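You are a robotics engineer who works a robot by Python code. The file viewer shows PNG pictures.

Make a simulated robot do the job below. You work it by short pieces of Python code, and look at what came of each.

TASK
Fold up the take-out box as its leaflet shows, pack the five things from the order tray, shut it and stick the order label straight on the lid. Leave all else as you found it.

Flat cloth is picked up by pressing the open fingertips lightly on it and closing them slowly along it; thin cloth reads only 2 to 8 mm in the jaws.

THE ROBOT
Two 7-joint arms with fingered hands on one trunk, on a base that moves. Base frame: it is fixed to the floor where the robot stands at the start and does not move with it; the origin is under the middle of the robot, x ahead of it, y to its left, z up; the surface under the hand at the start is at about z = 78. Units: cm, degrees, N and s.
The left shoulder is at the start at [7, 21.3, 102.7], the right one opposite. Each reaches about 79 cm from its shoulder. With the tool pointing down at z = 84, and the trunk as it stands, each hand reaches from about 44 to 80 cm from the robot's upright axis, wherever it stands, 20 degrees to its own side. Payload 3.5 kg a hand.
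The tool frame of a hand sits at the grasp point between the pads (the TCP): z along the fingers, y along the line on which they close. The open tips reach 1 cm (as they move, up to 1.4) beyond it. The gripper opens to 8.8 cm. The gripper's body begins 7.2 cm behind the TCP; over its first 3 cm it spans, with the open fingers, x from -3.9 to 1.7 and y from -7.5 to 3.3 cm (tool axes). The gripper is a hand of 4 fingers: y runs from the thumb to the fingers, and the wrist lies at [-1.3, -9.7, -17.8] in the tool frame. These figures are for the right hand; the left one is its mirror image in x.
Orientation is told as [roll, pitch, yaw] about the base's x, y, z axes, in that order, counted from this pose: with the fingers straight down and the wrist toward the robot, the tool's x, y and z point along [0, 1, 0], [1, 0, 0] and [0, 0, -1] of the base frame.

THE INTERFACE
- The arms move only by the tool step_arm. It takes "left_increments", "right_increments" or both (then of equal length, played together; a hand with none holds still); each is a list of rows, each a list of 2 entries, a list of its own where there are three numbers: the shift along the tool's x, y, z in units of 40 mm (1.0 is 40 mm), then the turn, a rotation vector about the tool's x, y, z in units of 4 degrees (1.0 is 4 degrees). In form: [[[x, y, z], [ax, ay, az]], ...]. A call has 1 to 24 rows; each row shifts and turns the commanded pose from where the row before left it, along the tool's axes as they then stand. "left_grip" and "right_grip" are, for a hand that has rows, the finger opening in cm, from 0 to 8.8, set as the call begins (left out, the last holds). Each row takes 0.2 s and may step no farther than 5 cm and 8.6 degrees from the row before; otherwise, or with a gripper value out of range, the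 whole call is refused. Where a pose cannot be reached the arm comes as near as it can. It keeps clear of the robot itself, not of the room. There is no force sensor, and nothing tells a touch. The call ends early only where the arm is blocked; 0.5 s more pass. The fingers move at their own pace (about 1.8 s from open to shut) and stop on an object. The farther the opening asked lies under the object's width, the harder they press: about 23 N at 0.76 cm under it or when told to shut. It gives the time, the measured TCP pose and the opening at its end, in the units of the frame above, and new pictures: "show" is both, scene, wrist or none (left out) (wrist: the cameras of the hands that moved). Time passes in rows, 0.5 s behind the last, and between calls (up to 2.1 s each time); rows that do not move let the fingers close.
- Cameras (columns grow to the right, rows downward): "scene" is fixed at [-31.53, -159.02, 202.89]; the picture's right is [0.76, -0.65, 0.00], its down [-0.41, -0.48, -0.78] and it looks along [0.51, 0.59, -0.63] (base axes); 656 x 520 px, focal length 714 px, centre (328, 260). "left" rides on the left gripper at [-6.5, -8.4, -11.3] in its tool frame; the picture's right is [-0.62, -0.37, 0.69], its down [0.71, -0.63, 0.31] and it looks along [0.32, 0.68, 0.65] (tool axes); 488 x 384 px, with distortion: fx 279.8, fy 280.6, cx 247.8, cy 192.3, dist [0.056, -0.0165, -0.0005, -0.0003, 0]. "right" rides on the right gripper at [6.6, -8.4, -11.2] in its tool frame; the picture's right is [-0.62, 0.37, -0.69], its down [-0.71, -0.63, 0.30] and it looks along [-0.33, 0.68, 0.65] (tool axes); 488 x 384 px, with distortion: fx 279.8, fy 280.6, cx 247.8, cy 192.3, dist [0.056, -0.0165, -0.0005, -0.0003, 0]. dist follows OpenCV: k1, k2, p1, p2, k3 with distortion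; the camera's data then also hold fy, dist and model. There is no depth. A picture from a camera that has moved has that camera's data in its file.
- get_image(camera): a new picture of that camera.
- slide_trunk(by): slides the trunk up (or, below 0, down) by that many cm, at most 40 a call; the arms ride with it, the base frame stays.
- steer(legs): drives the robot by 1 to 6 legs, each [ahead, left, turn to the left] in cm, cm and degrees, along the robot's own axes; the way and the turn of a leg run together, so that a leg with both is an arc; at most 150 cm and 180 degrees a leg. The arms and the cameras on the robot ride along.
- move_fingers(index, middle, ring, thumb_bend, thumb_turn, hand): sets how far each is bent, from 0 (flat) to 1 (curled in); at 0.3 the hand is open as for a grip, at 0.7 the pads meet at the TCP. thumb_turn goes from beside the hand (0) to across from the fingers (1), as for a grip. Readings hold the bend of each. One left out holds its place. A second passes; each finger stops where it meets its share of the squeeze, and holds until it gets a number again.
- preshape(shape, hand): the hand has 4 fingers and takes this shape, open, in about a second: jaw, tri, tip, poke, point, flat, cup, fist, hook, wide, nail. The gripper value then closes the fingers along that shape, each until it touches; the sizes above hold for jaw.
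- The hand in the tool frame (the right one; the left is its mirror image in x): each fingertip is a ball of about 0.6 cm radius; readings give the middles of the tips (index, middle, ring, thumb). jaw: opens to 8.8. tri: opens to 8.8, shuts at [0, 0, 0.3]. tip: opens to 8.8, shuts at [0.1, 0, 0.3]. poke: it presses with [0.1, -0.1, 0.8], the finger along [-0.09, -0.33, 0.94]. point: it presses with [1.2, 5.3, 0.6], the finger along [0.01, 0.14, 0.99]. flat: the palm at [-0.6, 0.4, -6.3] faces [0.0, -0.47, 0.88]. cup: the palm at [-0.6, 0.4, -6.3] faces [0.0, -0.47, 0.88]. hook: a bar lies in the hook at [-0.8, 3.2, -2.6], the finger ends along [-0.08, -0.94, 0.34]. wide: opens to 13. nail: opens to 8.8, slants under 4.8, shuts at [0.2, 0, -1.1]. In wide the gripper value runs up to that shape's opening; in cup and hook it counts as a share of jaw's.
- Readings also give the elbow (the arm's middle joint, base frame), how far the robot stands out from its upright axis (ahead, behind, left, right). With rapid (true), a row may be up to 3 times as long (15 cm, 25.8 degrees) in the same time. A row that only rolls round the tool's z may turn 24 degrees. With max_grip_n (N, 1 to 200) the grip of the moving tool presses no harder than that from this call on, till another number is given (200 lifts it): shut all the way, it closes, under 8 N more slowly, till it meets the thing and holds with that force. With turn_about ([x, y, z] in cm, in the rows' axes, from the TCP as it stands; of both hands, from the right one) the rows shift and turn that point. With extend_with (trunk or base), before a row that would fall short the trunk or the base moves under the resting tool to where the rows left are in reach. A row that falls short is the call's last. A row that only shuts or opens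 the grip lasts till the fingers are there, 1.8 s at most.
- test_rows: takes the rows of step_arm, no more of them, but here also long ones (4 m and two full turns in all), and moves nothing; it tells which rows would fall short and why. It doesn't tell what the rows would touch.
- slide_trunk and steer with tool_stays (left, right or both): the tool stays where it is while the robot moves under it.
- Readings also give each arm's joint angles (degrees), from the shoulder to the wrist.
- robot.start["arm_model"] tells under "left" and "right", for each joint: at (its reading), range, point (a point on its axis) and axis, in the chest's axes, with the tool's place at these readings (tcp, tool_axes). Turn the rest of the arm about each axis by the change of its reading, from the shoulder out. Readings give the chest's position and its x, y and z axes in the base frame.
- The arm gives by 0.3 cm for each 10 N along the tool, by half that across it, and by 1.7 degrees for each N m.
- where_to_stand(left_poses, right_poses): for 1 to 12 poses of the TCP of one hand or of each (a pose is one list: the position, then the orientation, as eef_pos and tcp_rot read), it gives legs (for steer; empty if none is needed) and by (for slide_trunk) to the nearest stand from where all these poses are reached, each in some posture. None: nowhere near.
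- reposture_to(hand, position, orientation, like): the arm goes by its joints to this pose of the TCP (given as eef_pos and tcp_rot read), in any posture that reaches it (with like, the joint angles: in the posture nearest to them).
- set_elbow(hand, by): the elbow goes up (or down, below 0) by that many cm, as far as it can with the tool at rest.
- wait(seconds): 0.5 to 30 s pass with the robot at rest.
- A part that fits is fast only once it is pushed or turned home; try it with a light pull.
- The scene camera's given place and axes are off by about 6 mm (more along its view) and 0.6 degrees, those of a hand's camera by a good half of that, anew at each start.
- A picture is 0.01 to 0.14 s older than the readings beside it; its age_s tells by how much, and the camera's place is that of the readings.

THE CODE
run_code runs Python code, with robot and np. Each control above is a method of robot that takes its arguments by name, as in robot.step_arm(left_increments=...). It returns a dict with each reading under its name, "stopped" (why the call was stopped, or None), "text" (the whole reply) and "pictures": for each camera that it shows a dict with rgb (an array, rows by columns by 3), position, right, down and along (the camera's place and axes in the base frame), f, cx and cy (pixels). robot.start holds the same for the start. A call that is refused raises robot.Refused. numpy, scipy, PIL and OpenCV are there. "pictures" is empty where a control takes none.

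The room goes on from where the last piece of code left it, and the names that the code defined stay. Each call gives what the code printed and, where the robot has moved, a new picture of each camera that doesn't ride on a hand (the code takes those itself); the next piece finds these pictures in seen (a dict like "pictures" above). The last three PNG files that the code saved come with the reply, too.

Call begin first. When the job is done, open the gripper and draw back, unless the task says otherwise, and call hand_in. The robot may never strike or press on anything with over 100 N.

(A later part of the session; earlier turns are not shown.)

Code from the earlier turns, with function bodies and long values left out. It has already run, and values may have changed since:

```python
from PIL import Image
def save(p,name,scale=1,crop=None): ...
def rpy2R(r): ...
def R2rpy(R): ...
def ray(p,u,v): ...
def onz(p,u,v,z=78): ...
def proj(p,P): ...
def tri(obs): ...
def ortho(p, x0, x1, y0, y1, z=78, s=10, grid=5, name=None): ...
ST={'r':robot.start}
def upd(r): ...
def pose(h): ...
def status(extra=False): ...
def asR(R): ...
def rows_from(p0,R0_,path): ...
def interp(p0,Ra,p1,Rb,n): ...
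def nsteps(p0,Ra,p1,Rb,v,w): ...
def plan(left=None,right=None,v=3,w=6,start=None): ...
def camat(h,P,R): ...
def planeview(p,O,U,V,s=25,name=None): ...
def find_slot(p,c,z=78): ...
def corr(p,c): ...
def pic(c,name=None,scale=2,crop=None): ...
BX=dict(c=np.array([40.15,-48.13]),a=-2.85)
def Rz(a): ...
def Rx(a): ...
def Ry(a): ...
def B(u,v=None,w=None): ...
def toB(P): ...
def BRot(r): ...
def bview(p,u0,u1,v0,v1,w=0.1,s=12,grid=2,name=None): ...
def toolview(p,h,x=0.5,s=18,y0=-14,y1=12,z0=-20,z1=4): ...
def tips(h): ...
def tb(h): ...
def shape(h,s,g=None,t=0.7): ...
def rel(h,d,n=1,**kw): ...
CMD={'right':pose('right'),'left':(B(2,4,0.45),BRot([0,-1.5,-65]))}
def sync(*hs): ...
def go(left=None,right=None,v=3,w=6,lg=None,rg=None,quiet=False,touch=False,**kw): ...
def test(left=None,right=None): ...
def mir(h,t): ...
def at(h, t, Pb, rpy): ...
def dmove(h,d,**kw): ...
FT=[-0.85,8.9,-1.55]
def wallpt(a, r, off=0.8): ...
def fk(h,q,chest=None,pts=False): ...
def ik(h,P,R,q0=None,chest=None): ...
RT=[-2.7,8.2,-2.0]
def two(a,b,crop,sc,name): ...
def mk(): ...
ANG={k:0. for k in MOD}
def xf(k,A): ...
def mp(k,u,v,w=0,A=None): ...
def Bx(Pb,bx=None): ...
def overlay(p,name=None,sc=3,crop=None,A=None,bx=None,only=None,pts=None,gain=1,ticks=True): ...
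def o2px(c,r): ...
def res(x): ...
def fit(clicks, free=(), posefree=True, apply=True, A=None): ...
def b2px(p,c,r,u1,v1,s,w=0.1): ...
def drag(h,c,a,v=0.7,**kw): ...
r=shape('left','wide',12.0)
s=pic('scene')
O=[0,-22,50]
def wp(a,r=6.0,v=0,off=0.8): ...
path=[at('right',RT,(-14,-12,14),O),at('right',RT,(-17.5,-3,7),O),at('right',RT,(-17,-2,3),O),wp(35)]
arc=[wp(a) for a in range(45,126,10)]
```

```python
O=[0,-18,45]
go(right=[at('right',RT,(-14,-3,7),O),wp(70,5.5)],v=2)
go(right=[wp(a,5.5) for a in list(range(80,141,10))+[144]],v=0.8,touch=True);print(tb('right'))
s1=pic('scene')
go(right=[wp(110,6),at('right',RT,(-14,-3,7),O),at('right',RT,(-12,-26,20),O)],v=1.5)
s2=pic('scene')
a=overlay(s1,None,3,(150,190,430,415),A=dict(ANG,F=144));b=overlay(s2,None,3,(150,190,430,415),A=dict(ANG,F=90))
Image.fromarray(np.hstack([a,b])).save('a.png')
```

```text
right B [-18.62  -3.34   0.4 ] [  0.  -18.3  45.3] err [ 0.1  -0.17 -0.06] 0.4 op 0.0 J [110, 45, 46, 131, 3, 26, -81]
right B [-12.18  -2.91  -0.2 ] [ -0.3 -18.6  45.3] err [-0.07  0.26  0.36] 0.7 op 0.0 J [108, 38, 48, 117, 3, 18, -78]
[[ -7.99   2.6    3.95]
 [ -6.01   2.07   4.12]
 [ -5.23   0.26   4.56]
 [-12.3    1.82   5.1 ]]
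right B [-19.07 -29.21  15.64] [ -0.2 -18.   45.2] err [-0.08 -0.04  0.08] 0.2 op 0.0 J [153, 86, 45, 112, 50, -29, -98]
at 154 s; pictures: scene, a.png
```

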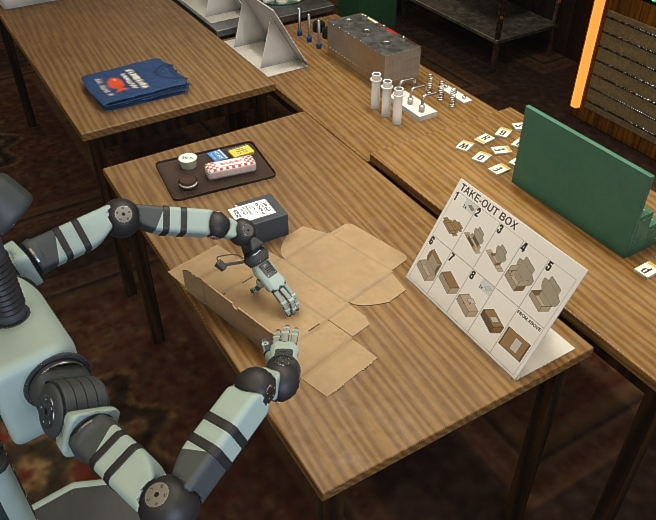

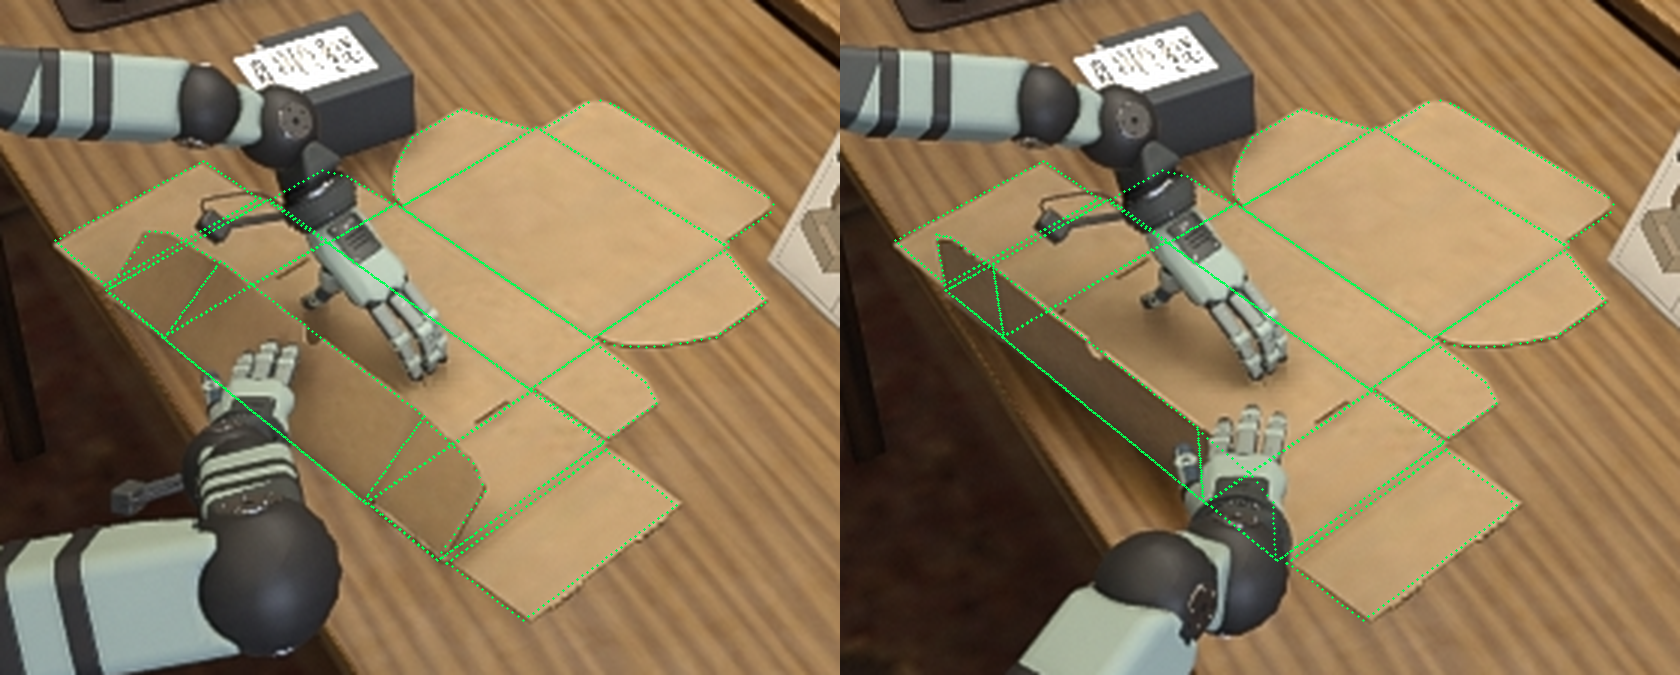

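```python
ANG['F']=89
dmove('left',[0,0,12],v=2)
shape('left','jaw',5.0,0);shape('right','jaw',5.0,0)
Lw=lambda w:(B(-9.1,10.5,w),BRot([0,0,0]));Rw=lambda w:(B(-9.1,-10.5,w),BRot([0,0,0]))
if test(left=[Lw(14),Lw(4.5)],right=[Rw(14),Rw(4.5)]):
    go(left=Lw(14),right=Rw(14))
    go(left=Lw(4.5),right=Rw(4.5),v=1.5)
    pl=pic('left');pr=pic('right')
    Image.fromarray(np.hstack([overlay(pl,None,1.6),overlay(pr,None,1.6)])).save('a.png')
```

```text
left B [ 2.35  1.03 11.18] [  0.   -0.1 -85.2] err [-0.15  0.03  0.18] 0.2 op 12.06 J [113, 6, 43, 49, 13, -56, -81]
every row is in reach
left B [-9.12 10.56 13.87] [ 0.   0.2 -0.3] err [-0.02  0.06 -0.13] 0.4 op 5.07 J [140, 20, 55, 113, 61, 0, 4]
right B [ -9.17 -10.49  14.09] [-0.2  0.2  0.1] err [-0.07  0.01  0.09] 0.3 op 5.0 J [137, 24, 55, 108, 54, 0, -14]
left B [-9.08 10.62  4.31] [ 0.   0.2 -0.3] err [ 0.02  0.12 -0.19] 0.4 op 5.07 J [128, 18, 50, 116, 57, 15, 9]
right B [ -9.15 -10.41   4.42] [-0.2  0.3  0.1] err [-0.05  0.09 -0.08] 0.4 op 5.0 J [125, 23, 51, 111, 49, 14, -13]
at 167 s; pictures: scene, a.png
```

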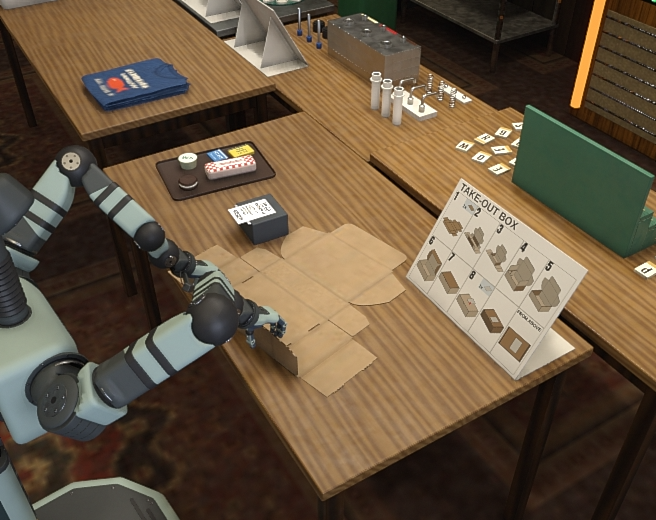

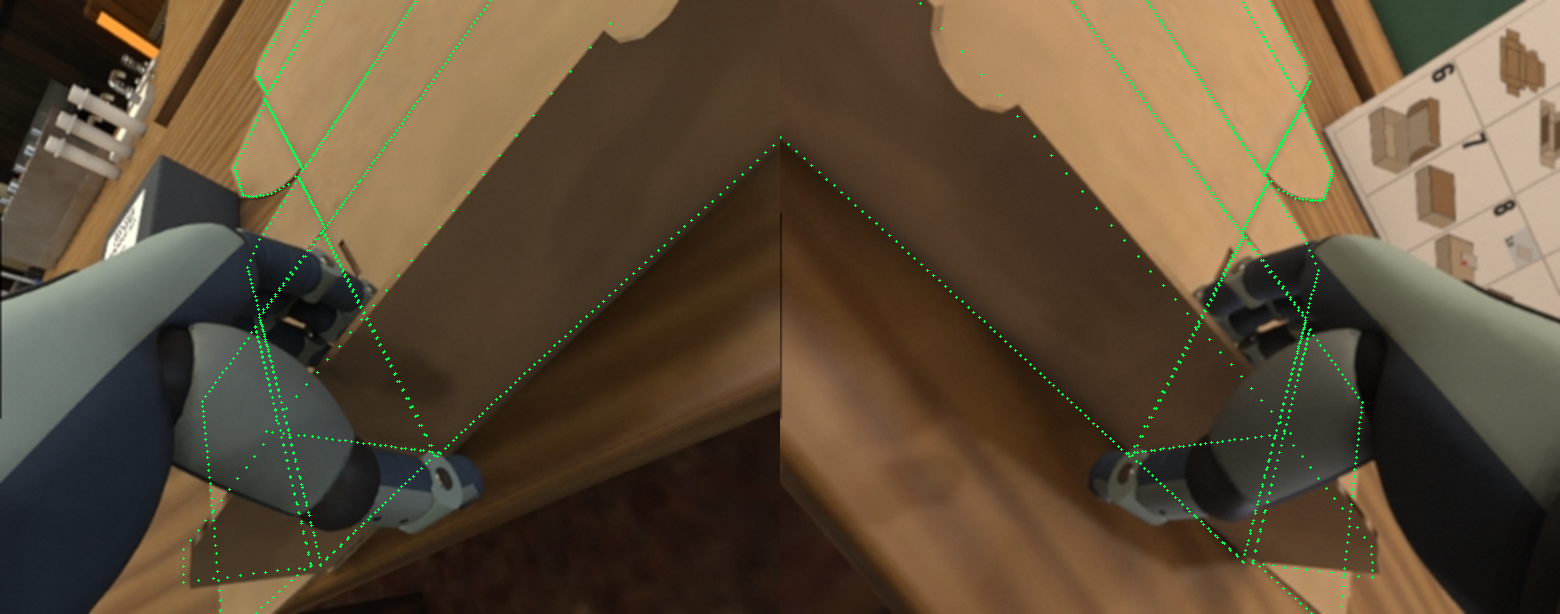

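```python
Z=[[0,0,0],[0,0,0]]
def grip(lg=None,rg=None,n=6,**kw):
    a={}
    if lg is not None: a.update(left_increments=[Z]*n,left_grip=lg)
    if rg is not None: a.update(right_increments=[Z]*n,right_grip=rg)
    r=upd(robot.step_arm(**a,**kw));print('open',r['left_opening'],r['right_opening'],r['stopped']);return r
grip(0,0,n=8,max_grip_n=10)
def drag2(c,a,v=0.8):
    c0=BX['c'].copy();a0=BX['a'];n=max(2,int(np.linalg.norm(np.array(c)-c0)/2)+1,int(abs(a-a0)/4)+1);paths={}
    for h in('left','right'):
        P,R=CMD[h];Pb=toB(P);Rb=Rz(BX['a']).T@R;paths[h]=[]
        for k in range(1,n+1):
            bx=dict(c=c0+(np.array(c)-c0)*k/n,a=a0+(a-a0)*k/n);paths[h].append((Bx(Pb,bx)[0],Rz(bx['a'])@Rb))
    BX.update(c=np.array(c,float),a=a)
    return go(**paths,v=v,w=2,touch=True)
drag2((38,-50),1);drag2((34.5,-51),-4)
grip(5,5,n=5)
go(left=Lw(16),right=Rw(16),v=2)
s=pic('scene');overlay(s,'a.png',4,(140,200,430,430));
```

```text
open 0.02 0.0 None
left B [-9.08 10.55  4.48] [-0.4  0.  -0. ] err [0.02 0.01 0.05] 0.4 op 0.02 J [130, 16, 52, 123, 58, 16, 14]
right B [ -9.   -10.51   4.45] [-0.   0.1  0. ] err [ 0.11 -0.05 -0.02] 0.1 op 0.0 J [129, 25, 51, 122, 52, 18, -4]
left B [-9.06 10.67  4.45] [-0.2 -0.1  0.1] err [0.04 0.13 0.02] 0.3 op 0.02 J [132, 18, 52, 129, 57, 19, 14]
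right B [ -9.07 -10.51   4.5 ] [ 0.2 -0.2 -0.1] err [ 0.05 -0.04  0.03] 0.4 op 0.0 J [132, 23, 52, 132, 59, 20, 13]
open 4.93 4.99 None
left B [-9.08 10.58 16.05] [-0.2  0.   0. ] err [0.02 0.08 0.05] 0.2 op 4.93 J [147, 23, 60, 126, 61, -3, 8]
right B [ -9.03 -10.55  16.18] [ 0.2 -0.1 -0.1] err [ 0.07 -0.05  0.18] 0.2 op 5.02 J [148, 28, 59, 128, 64, -2, 6]
at 179 s; pictures: scene, a.png
```

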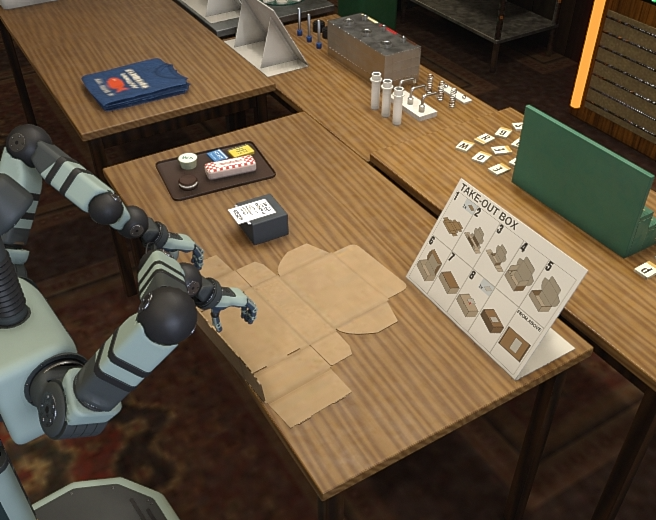

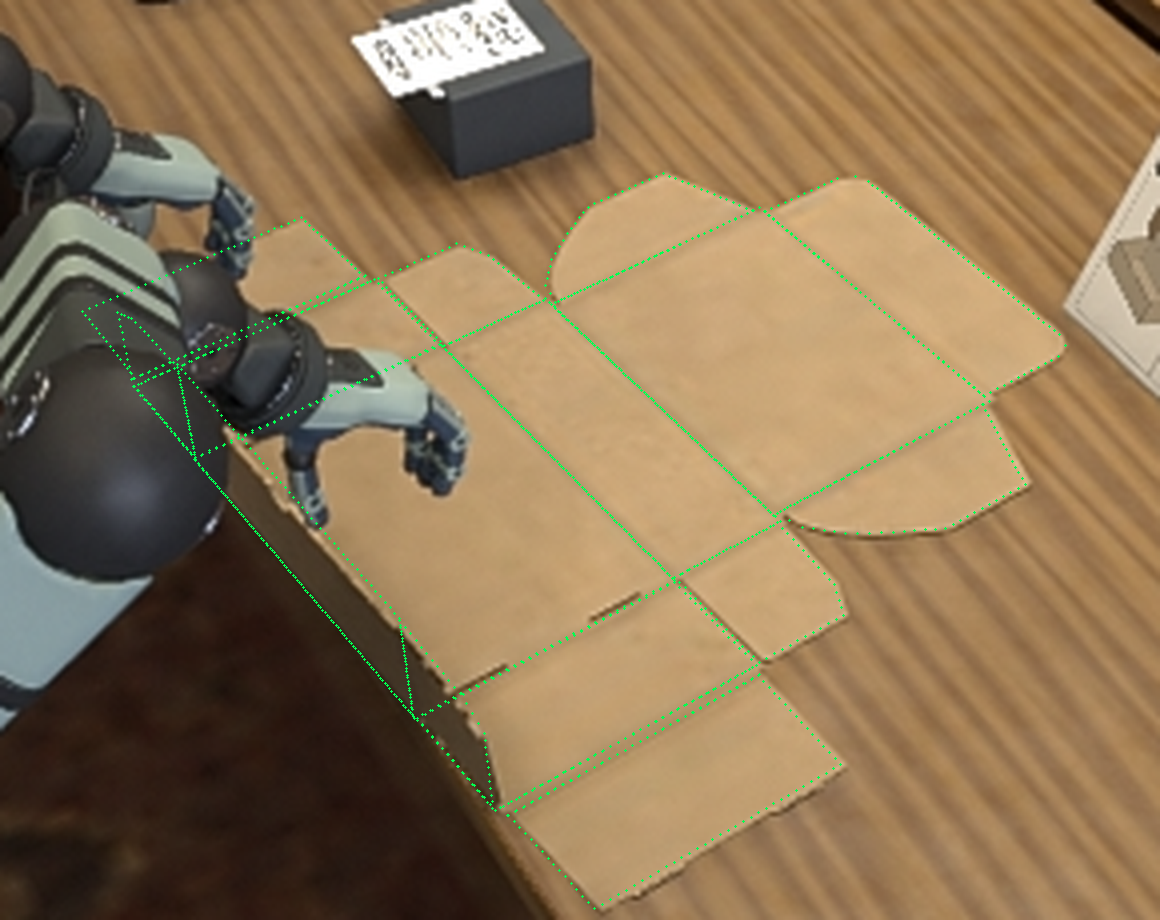

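```python
dT=np.array([0,0.838,0.545]);nT=np.array([0,-0.545,0.838]);HT=np.stack([np.cross(dT,nT),dT,nT],1)
def hand(d,n):
    d=np.array(d,float);d/=np.linalg.norm(d);n=np.array(n,float);n-=d*(n@d);n/=np.linalg.norm(n)
    M=np.stack([np.cross(d,n),d,n],1)@HT.T;U,_,Vt=np.linalg.svd(M);return U@Vt
def dirv(head,down): 
    h,p=np.radians([head,down]);return np.array([np.cos(h)*np.cos(p),np.sin(h)*np.cos(p),-np.sin(p)])
def kpose(a,r=5.3,v=-9,head=80,down=22,off=0.8):
    t=np.radians(a);e=np.array([np.cos(t),0,np.sin(t)]);n=np.array([-np.sin(t),0,np.cos(t)])
    return at('right',FT,np.array([9.1,v,0])+r*e-off*n,hand(dirv(head,down),n))
def chain(h,poses,dx=0,dy=0,dz=0,q0=None,turn=0):
    ch=(np.array(ST['r']['chest position'])+[dx,dy,dz],Rz(turn)@np.array(ST['r']['chest axes']).T);out=[]
    q=q0
    for P,R in poses:
        q,e,m=ik(h,P,R,q,ch);out.append((q.round().astype(int).tolist(),round(e,1),round(m)))
    return out
for dx,dy in((8,0),(12,-5),(12,-12)):
  for head in(70,80):
    print(dx,dy,head)
    for o in chain('right',[kpose(0,v=-23,head=head,off=-0.6),kpose(15,head=head),kpose(90,head=head,down=10),kpose(142,head=head,down=10)],dx,dy,q0=[110,40,30,70,0,-60,90]):print('  ',o)
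```

```text
8 0 70
   ([66, 57, 86, 56, -28, -69, 91], np.float64(0.0), 46)
   ([75, 51, 73, 74, -24, -50, 70], np.float64(0.0), 60)
   ([96, 50, 40, 80, -42, -57, 4], np.float64(0.0), 42)
   ([118, 43, 9, 98, -40, -36, -54], np.float64(0.0), 44)
8 0 80
   ([68, 45, 93, 34, -3, -90, 73], np.float64(0.0), 25)
   ([71, 44, 85, 59, -9, -69, 62], np.float64(0.0), 46)
   ([84, 45, 57, 63, -45, -76, 13], np.float64(0.0), 39)
   ([110, 40, 13, 84, -47, -50, -46], np.float64(0.0), 37)
12 -5 70
   ([81, 62, 58, 77, -42, -52, 94], np.float64(0.0), 42)
   ([87, 50, 51, 89, -37, -35, 72], np.float64(0.0), 47)
   ([106, 46, 25, 96, -46, -43, -1], np.float64(0.0), 38)
   ([121, 37, 4, 112, -42, -24, -58], np.float64(0.0), 32)
12 -5 80
   ([70, 57, 79, 64, -29, -71, 90], np.float64(0.0), 44)
   ([79, 48, 67, 78, -26, -53, 70], np.float64(0.0), 58)
   ([97, 45, 37, 83, -45, -60, 6], np.float64(0.0), 39)
   ([117, 36, 8, 101, -43, -39, -54], np.float64(0.0), 41)
12 -12 70
   ([87, 58, 50, 88, -40, -39, 89], np.float64(0.0), 44)
   ([88, 41, 49, 92, -38, -24, 71], np.float64(0.0), 46)
   ([105, 37, 27, 100, -45, -32, -1], np.float64(0.0), 39)
   ([118, 29, 11, 115, -40, -13, -55], np.float64(0.0), 29)
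12 -12 80
   ([79, 54, 63, 75, -37, -56, 92], np.float64(0.0), 47)
   ([84, 39, 57, 80, -35, -41, 74], np.float64(0.0), 49)
   ([100, 35, 32, 86, -49, -47, 7], np.float64(0.0), 35)
   ([116, 26, 11, 104, -45, -27, -51], np.float64(0.0), 39)
at 179 s; pictures: none, as the robot has not moved
```

```python
ANG['F']=85
go(left=(B(-8,8,18),BRot([0,0,-30])),right=(B(-6,-30,18),BRot([0,0,20])))
def drive(legs,**kw):
    r=upd(robot.steer(legs=legs,**kw));sync();print(r['robot x, y, heading'],r['stopped']);return r
drive([[10,-3,0]])
shape('left','wide',12.0,0);shape('right','flat',None,0)
go(left=[(B(0,-3,13),BRot([0,0,-85])),(B(0,-3,3),BRot([0,0,-85]))],v=2.5)
p0=at('right',FT,(12,-26,14),hand(dirv(60,15),(-1,0,0)))
p1=at('right',FT,(13.5,-25,8),hand(dirv(78,24),(0,0,1)))
if test(right=[p0,p1]):
    go(right=[p0,p1],v=2.5,w=7)
    print(tb('right'))
    pic('right','r.png',2)
```

```text
left B [-7.97  7.89 17.91] [  0.1  -0.3 -29.7] err [ 0.03 -0.11 -0.09] 0.4 op 4.93 J [144, 32, 61, 120, 48, -8, -28]
right B [ -6.02 -30.04  18.13] [-0.2 -0.2 19.8] err [-0.02 -0.04  0.13] 0.3 op 5.02 J [157, 66, 44, 112, 63, -14, -61]
[-9.23, -49.98, -3.2] None
left B [ 0.01 -3.01  3.27] [  0.4  -0.1 -85. ] err [ 0.01 -0.01  0.27] 0.4 op 12.12 J [118, 23, 54, 108, 21, -16, -83]
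every row is in reach
right B [ 13.54 -28.51  16.39] [179.7  57.2  77.8] err [-0.05  0.13  0.08] 0.2 op 8.07 J [74, 63, 103, 69, 27, -70, 59]
[[ 15.07 -26.16   8.56]
 [ 13.38 -24.89   8.03]
 [ 11.38 -25.26   8.42]
 [ 16.81 -29.98  10.2 ]]
at 197 s; pictures: scene, r.png
```

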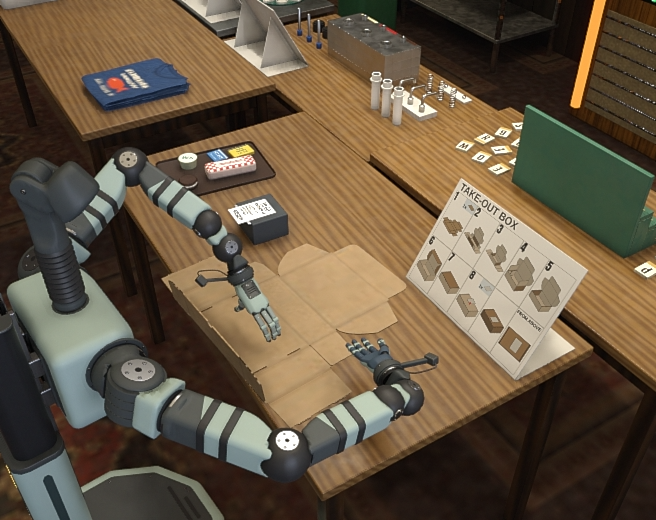

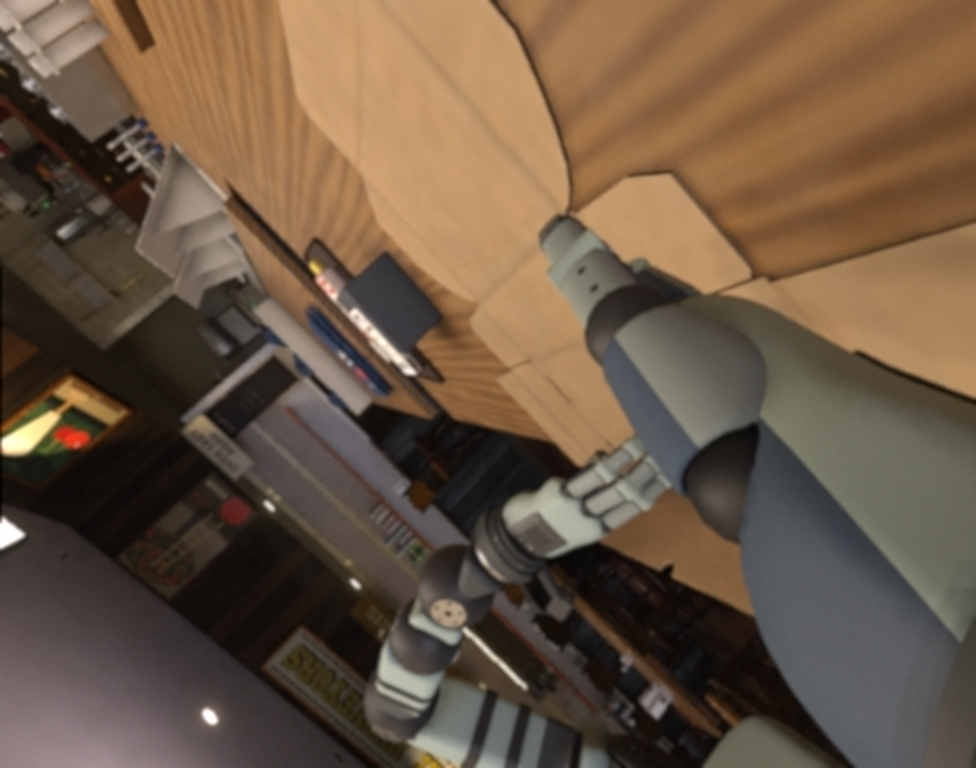

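```python
print(ST['r']['right_elbow'])
go(left=(B(0,-3,0.4),BRot([0,0,-85])),v=1)
go(left=(B(0,-3,-1.0),BRot([0,0,-85])),v=0.3,touch=True)
HU=hand(dirv(78,28),(0,0,1))
go(right=at('right',FT,(12.8,-23.5,1.6),HU),v=1.5);print(ST['r']['right_elbow'])
for w in(1.1,0.8,0.5,0.3):
    go(right=at('right',FT,(12.8,-23.5,w),HU),touch=True);print(tb('right')[:3].ravel(),ST['r']['right_bend'])
```

```text
[10.56, -97.87, 98.86]
left B [ 0.16 -2.9   0.47] [ -0.   -0.3 -85.2] err [0.16 0.1  0.07] 0.4 op 12.12 J [114, 23, 53, 107, 20, -14, -85]
left B [ 0.07 -3.07 -0.39] [  0.3  -0.7 -85. ] err [ 0.07 -0.07  0.61] 0.8 op 12.2 J [113, 22, 53, 107, 19, -13, -86]
right B [ 12.92 -26.51  10.26] [180.   60.7  78.1] err [-0.1   0.05  0.12] 0.4 op 8.07 J [70, 62, 100, 70, 24, -66, 55]
[11.05, -97.22, 97.19]
right B [ 13.03 -26.7    9.62] [-179.6   61.2   78.4] err [ 0.02 -0.13 -0.02] 0.3 op 8.07 J [70, 61, 99, 69, 24, -66, 54]
[ 14.4  -24.87   1.62  12.7  -23.63   1.04  10.71 -23.98   1.49] [0.01, 0.01, 0.0, 0.7, 0.0]
right B [ 12.94 -26.67   9.46] [-179.6   61.2   78.4] err [-0.08 -0.11  0.12] 0.3 op 8.07 J [69, 61, 99, 69, 24, -66, 54]
[ 14.31 -24.85   1.46  12.61 -23.61   0.88  10.62 -23.95   1.33] [0.01, 0.01, 0.0, 0.7, 0.0]
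right B [ 13.01 -26.59   9.14] [-179.6   61.2   78.5] err [-0.01 -0.02  0.1 ] 0.3 op 8.07 J [69, 61, 98, 68, 23, -67, 54]
[ 14.37 -24.76   1.14  12.67 -23.53   0.56  10.68 -23.87   1.01] [0.01, 0.01, 0.0, 0.7, 0.0]
right B [ 13.1  -26.38   8.75] [-179.6   61.2   78.5] err [ 0.08  0.19 -0.09] 0.3 op 8.07 J [69, 61, 98, 68, 23, -67, 54]
[ 14.47 -24.56   0.75  12.76 -23.32   0.17  10.77 -23.66   0.62] [0.01, 0.01, 0.0, 0.7, 0.0]
at 203 s; pictures: scene
```

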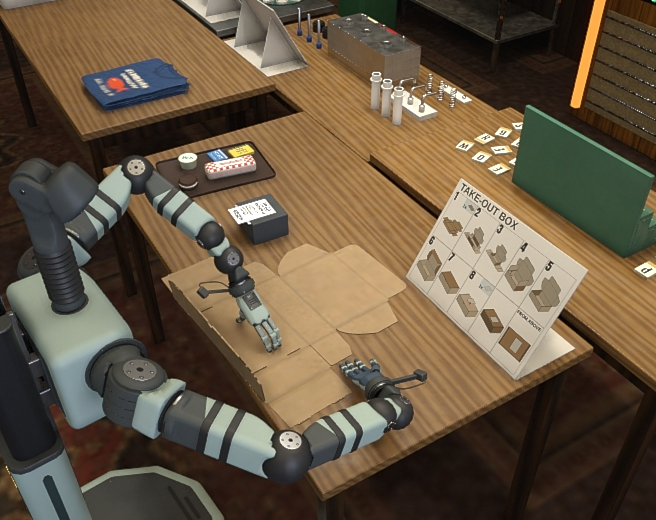

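```python
for w in(0.1,-0.1):
    go(right=at('right',FT,(12.8,-23.5,w),HU),touch=True);print(tb('right')[:3].ravel(),ST['r']['right_bend'],ST['r']['right_fingertips'])
pic('right','r.png',2);s=pic('scene','s.png',6,(300,320,440,430))
```

```text
right B [ 13.11 -26.6    8.82] [-179.7   61.2   78.4] err [ 0.09 -0.03  0.18] 0.3 op 8.07 J [69, 60, 98, 68, 23, -67, 54]
[ 14.48 -24.78   0.82  12.8  -23.56   0.33  10.79 -23.89   0.69] [0.01, 0.01, 0.0, 0.7, 0.0] [[0.99, 8.0, -2.04], [-0.9, 8.84, -1.54], [-2.81, 8.18, -2.01], [3.48, 4.8, -4.0]]
right B [ 13.02 -26.53   8.68] [-179.6   61.2   78.5] err [0.   0.04 0.24] 0.3 op 8.07 J [68, 60, 98, 68, 23, -67, 54]
[ 14.39 -24.7    0.68  12.74 -23.35   0.37  10.69 -23.81   0.55] [0.01, 0.01, 0.0, 0.7, 0.0] [[0.99, 8.0, -2.04], [-0.9, 8.75, -1.33], [-2.81, 8.18, -2.01], [3.48, 4.8, -4.0]]
at 204 s; pictures: scene, r.png, s.png
```

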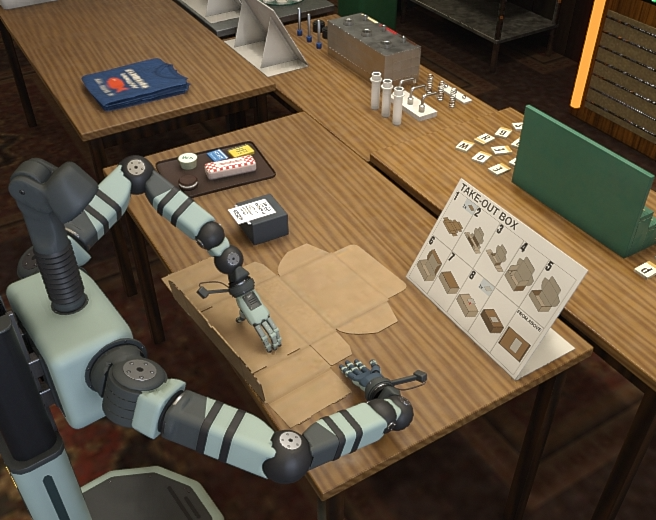

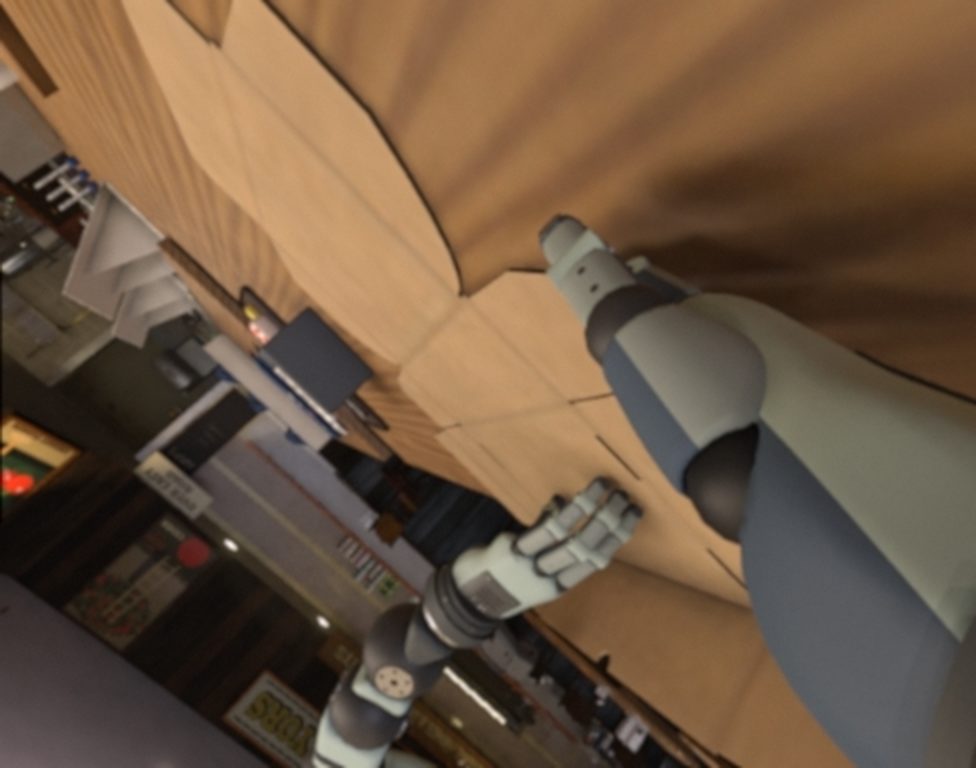

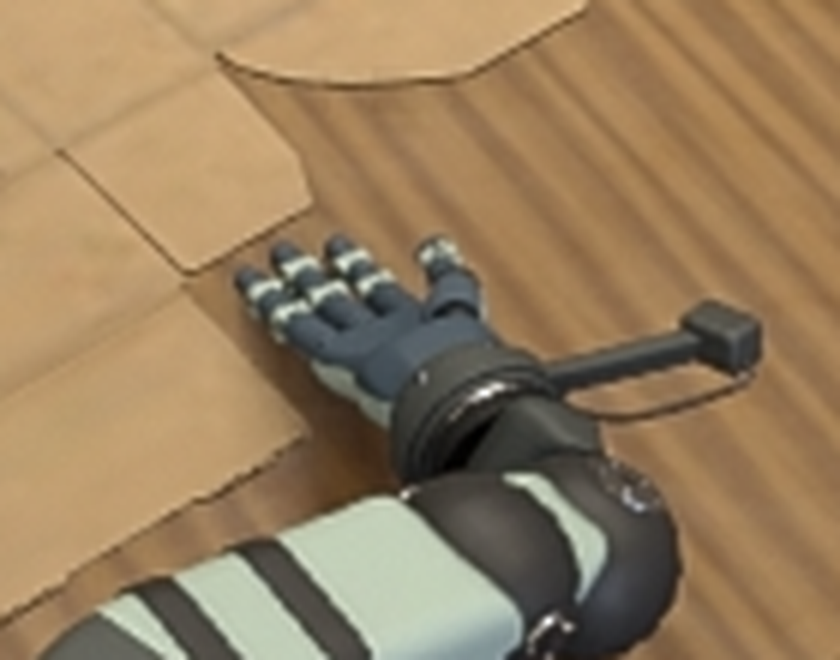

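```python
go(right=at('right',FT,(12.8,-23.3,-0.25),HU),touch=True)
go(right=at('right',FT,(12.9,-19.8,-0.25),HU),v=0.25,touch=True);print(tb('right')[:3].ravel(),ST['r']['right_bend'])
pic('right','r.png',2);s=pic('scene');overlay(s,'s.png',5,(220,280,440,430));
```

```text
right B [ 13.03 -26.47   8.35] [-179.6   61.2   78.5] err [ 0.01 -0.1   0.06] 0.3 op 8.07 J [68, 60, 98, 68, 23, -67, 54]
right B [ 13.3  -23.54   8.89] [177.9  62.2  75.8] err [ 0.19 -0.67  0.6 ] 1.6 op 8.07 J [68, 60, 100, 73, 22, -60, 55]
[ 14.82 -21.9    0.88  13.37 -20.78   0.3   11.22 -20.93   0.69] [0.01, 0.0, 0.0, 0.7, 0.0]
at 208 s; pictures: scene, r.png, s.png
```

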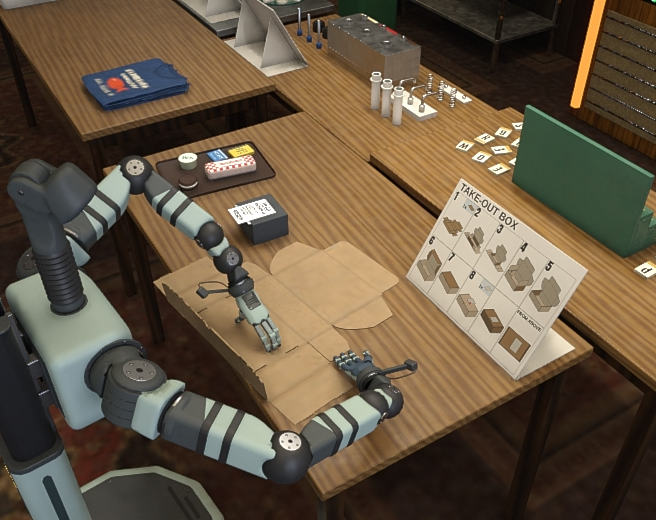

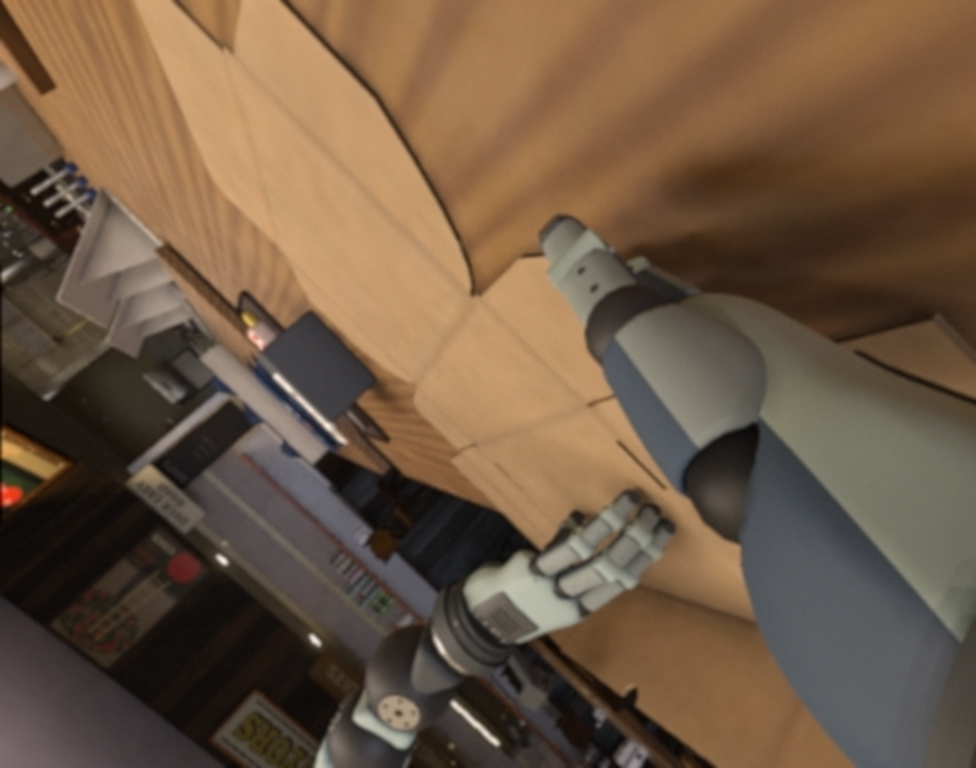

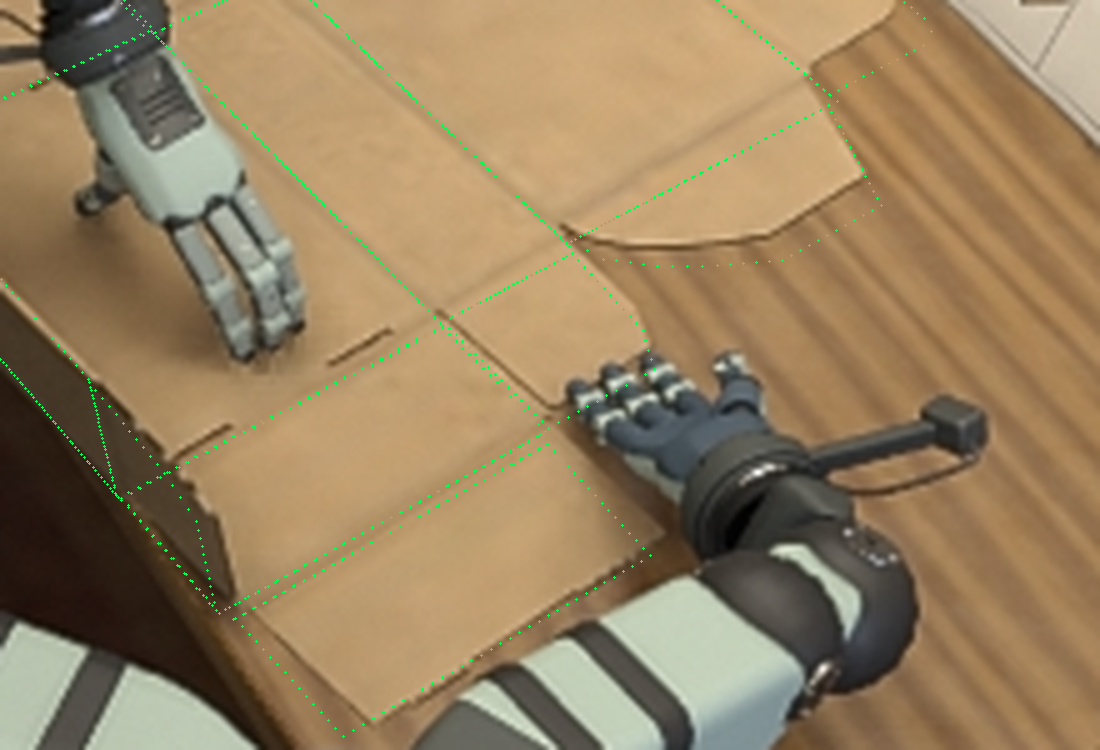

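```python
go(right=at('right',FT,(12.5,-25,0.7),HU),v=1)
go(left=(B(0,-3,13),BRot([0,0,-85])),v=1.5)
shape('left','jaw',5.0,0)
go(left=(B(-4,4,19),BRot([0,12,-10])))
s=pic('scene');pl=pic('left')
bview(s,-16,48,-36,36,0.0,13,4,'a.png');overlay(pl,'b.png',2);
```

```text
right B [ 12.69 -28.01   9.27] [-179.6   60.8   78.6] err [-0.03  0.05  0.03] 0.4 op 8.07 J [70, 62, 97, 67, 23, -69, 54]
left B [-0.07 -2.99 12.94] [  0.   -0.1 -85.1] err [-0.07  0.01 -0.06] 0.1 op 12.08 J [129, 25, 60, 107, 26, -28, -76]
left B [-4.1   4.11 19.09] [ 0.1 11.8 -9.9] err [-0.1   0.11  0.09] 0.2 op 4.86 J [151, 22, 66, 121, 60, -23, 0]
at 219 s; pictures: scene, a.png, b.png
```

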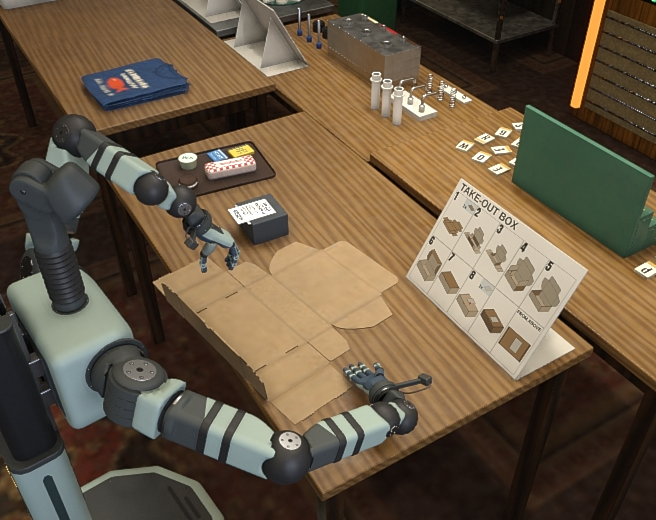

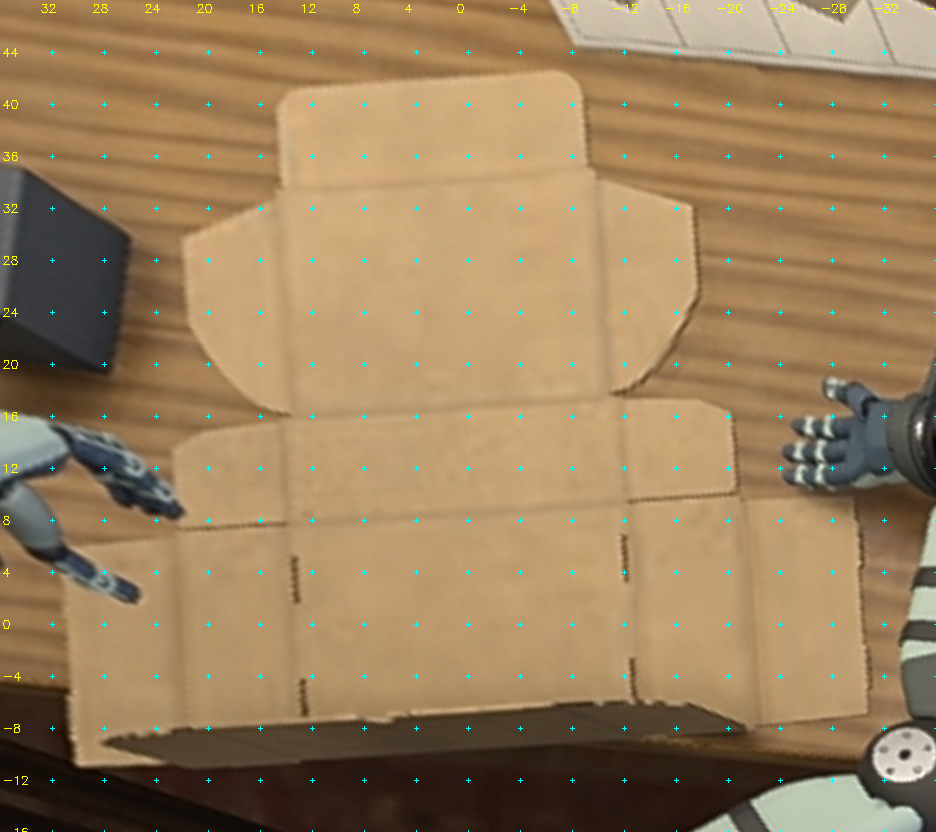

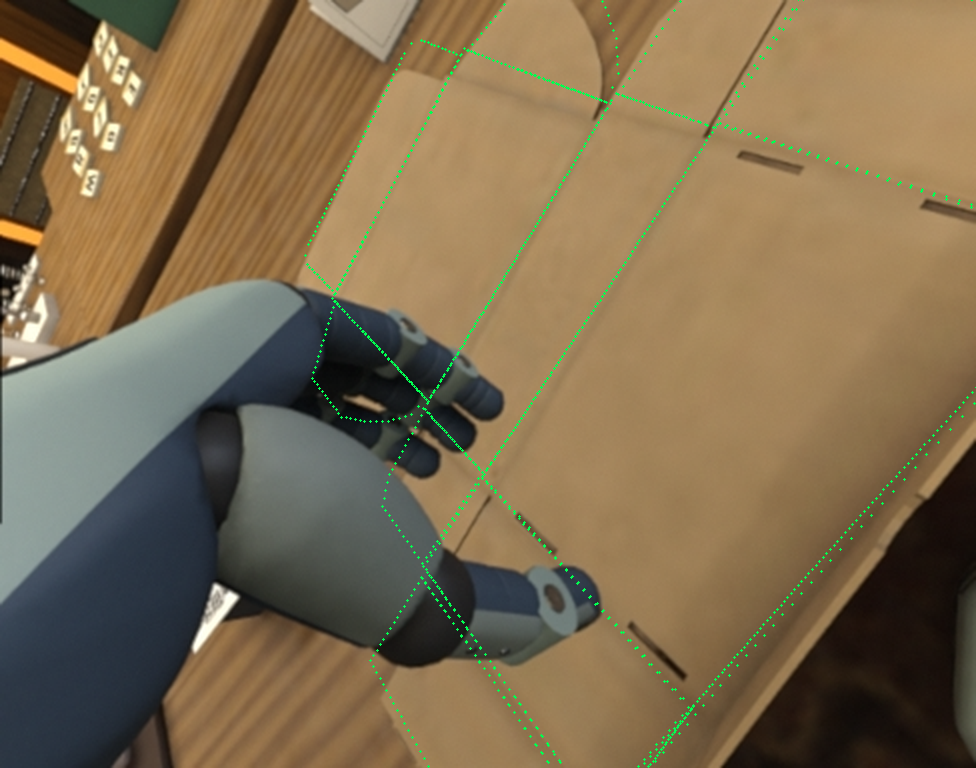

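```python
cl=[(s,'floor',*uv,*b2px(s,*c,48,36,13,0)) for uv,c in [((4.8,-12.72),(625,558)),((4.8,12.72),(295,579)),((-8.35,-30.5),(868,712)),((-8.35,30.5),(76,765))]]
cl+=[(s,'eFL',-15.6,21.6,*b2px(s,102,743,48,36,13,0)),(pl,'floor',4.8,-12.72,771/2,162/2),(pl,'floor',-4.8,12.72,657/2,651/2),(pl,'F',-17.3,0,899/2,527/2)]
fit(cl,['F'])
print(ST['r']['time_s'])
def fw(r,v=0,a=None): a=np.radians(ANG['F'] if a is None else a);return np.array([-9.1-r*np.cos(a),v,r*np.sin(a)])
pg=(B(fw(4.6,0)),BRot([0,5,0]))
if test(left=[(B(fw(4.6,0)+[0,0,8]),pg[1]),pg]):
    go(left=[(B(fw(4.6,0)+[0,0,8]),pg[1]),pg],v=2)
    grip(lg=0,n=8,max_grip_n=15)
    overlay(pic('left'),'b.png',2);
```

```text
{'c': array([ 33.79, -50.8 ]), 'a': np.float64(-0.45922002769951353)} {'F': np.float64(84.5)} res [-0.4  0.8 -0.3  0.6 -1.5  1.  -0.2  0.3 -0.6 -0.4 -1.1  0.6 -0.3 -0.5  0.2 -0.5]
219.2
every row is in reach
left B [-9.77  0.15  4.54] [-0.1  5.1  0.2] err [-0.23  0.15 -0.04] 0.2 op 4.86 J [140, -5, 67, 138, 61, 4, 51]
open 0.01 8.07 None
at 226 s; pictures: scene, b.png
```

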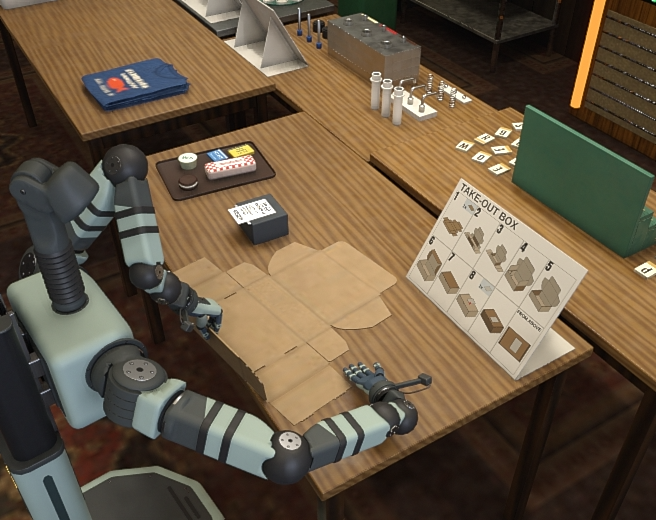

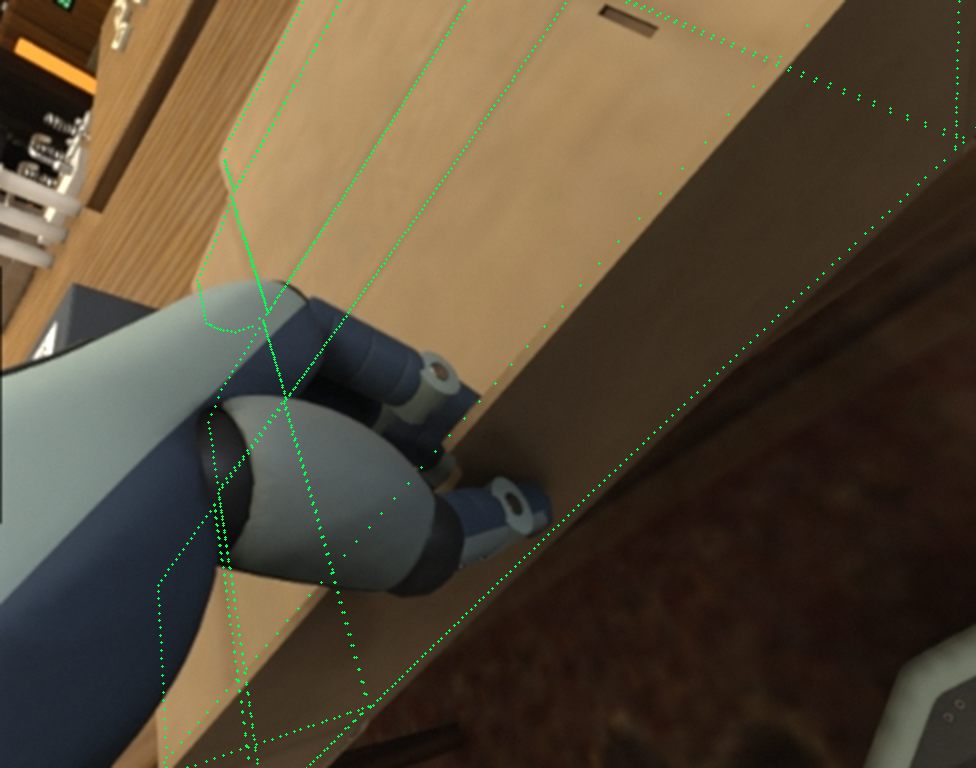

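```python
HU=hand(dirv(88,22),(0,0,1))
go(right=at('right',FT,(13.2,-24.5,0.75),HU),v=1)
PL0=CMD['left']
go(left=(B(toB(PL0[0])+[1.6,0,7]),BRot([0,15,0])),v=0.8,touch=True)
pic('right','r.png',2);s=pic('scene');overlay(s,'s.png',4,(140,200,440,430));
```

```text
right B [ 13.78 -28.38   8.93] [179.8  55.1  88. ] err [-0.13 -0.02 -0.  ] 0.2 op 8.07 J [75, 39, 83, 29, 15, -101, 55]
left B [-8.08 -0.08 11.53] [-0.  14.9 -0.2] err [-0.06 -0.14 -0.04] 0.3 op 0.02 J [146, 8, 69, 128, 58, -17, 31]
at 230 s; pictures: scene, r.png, s.png
```

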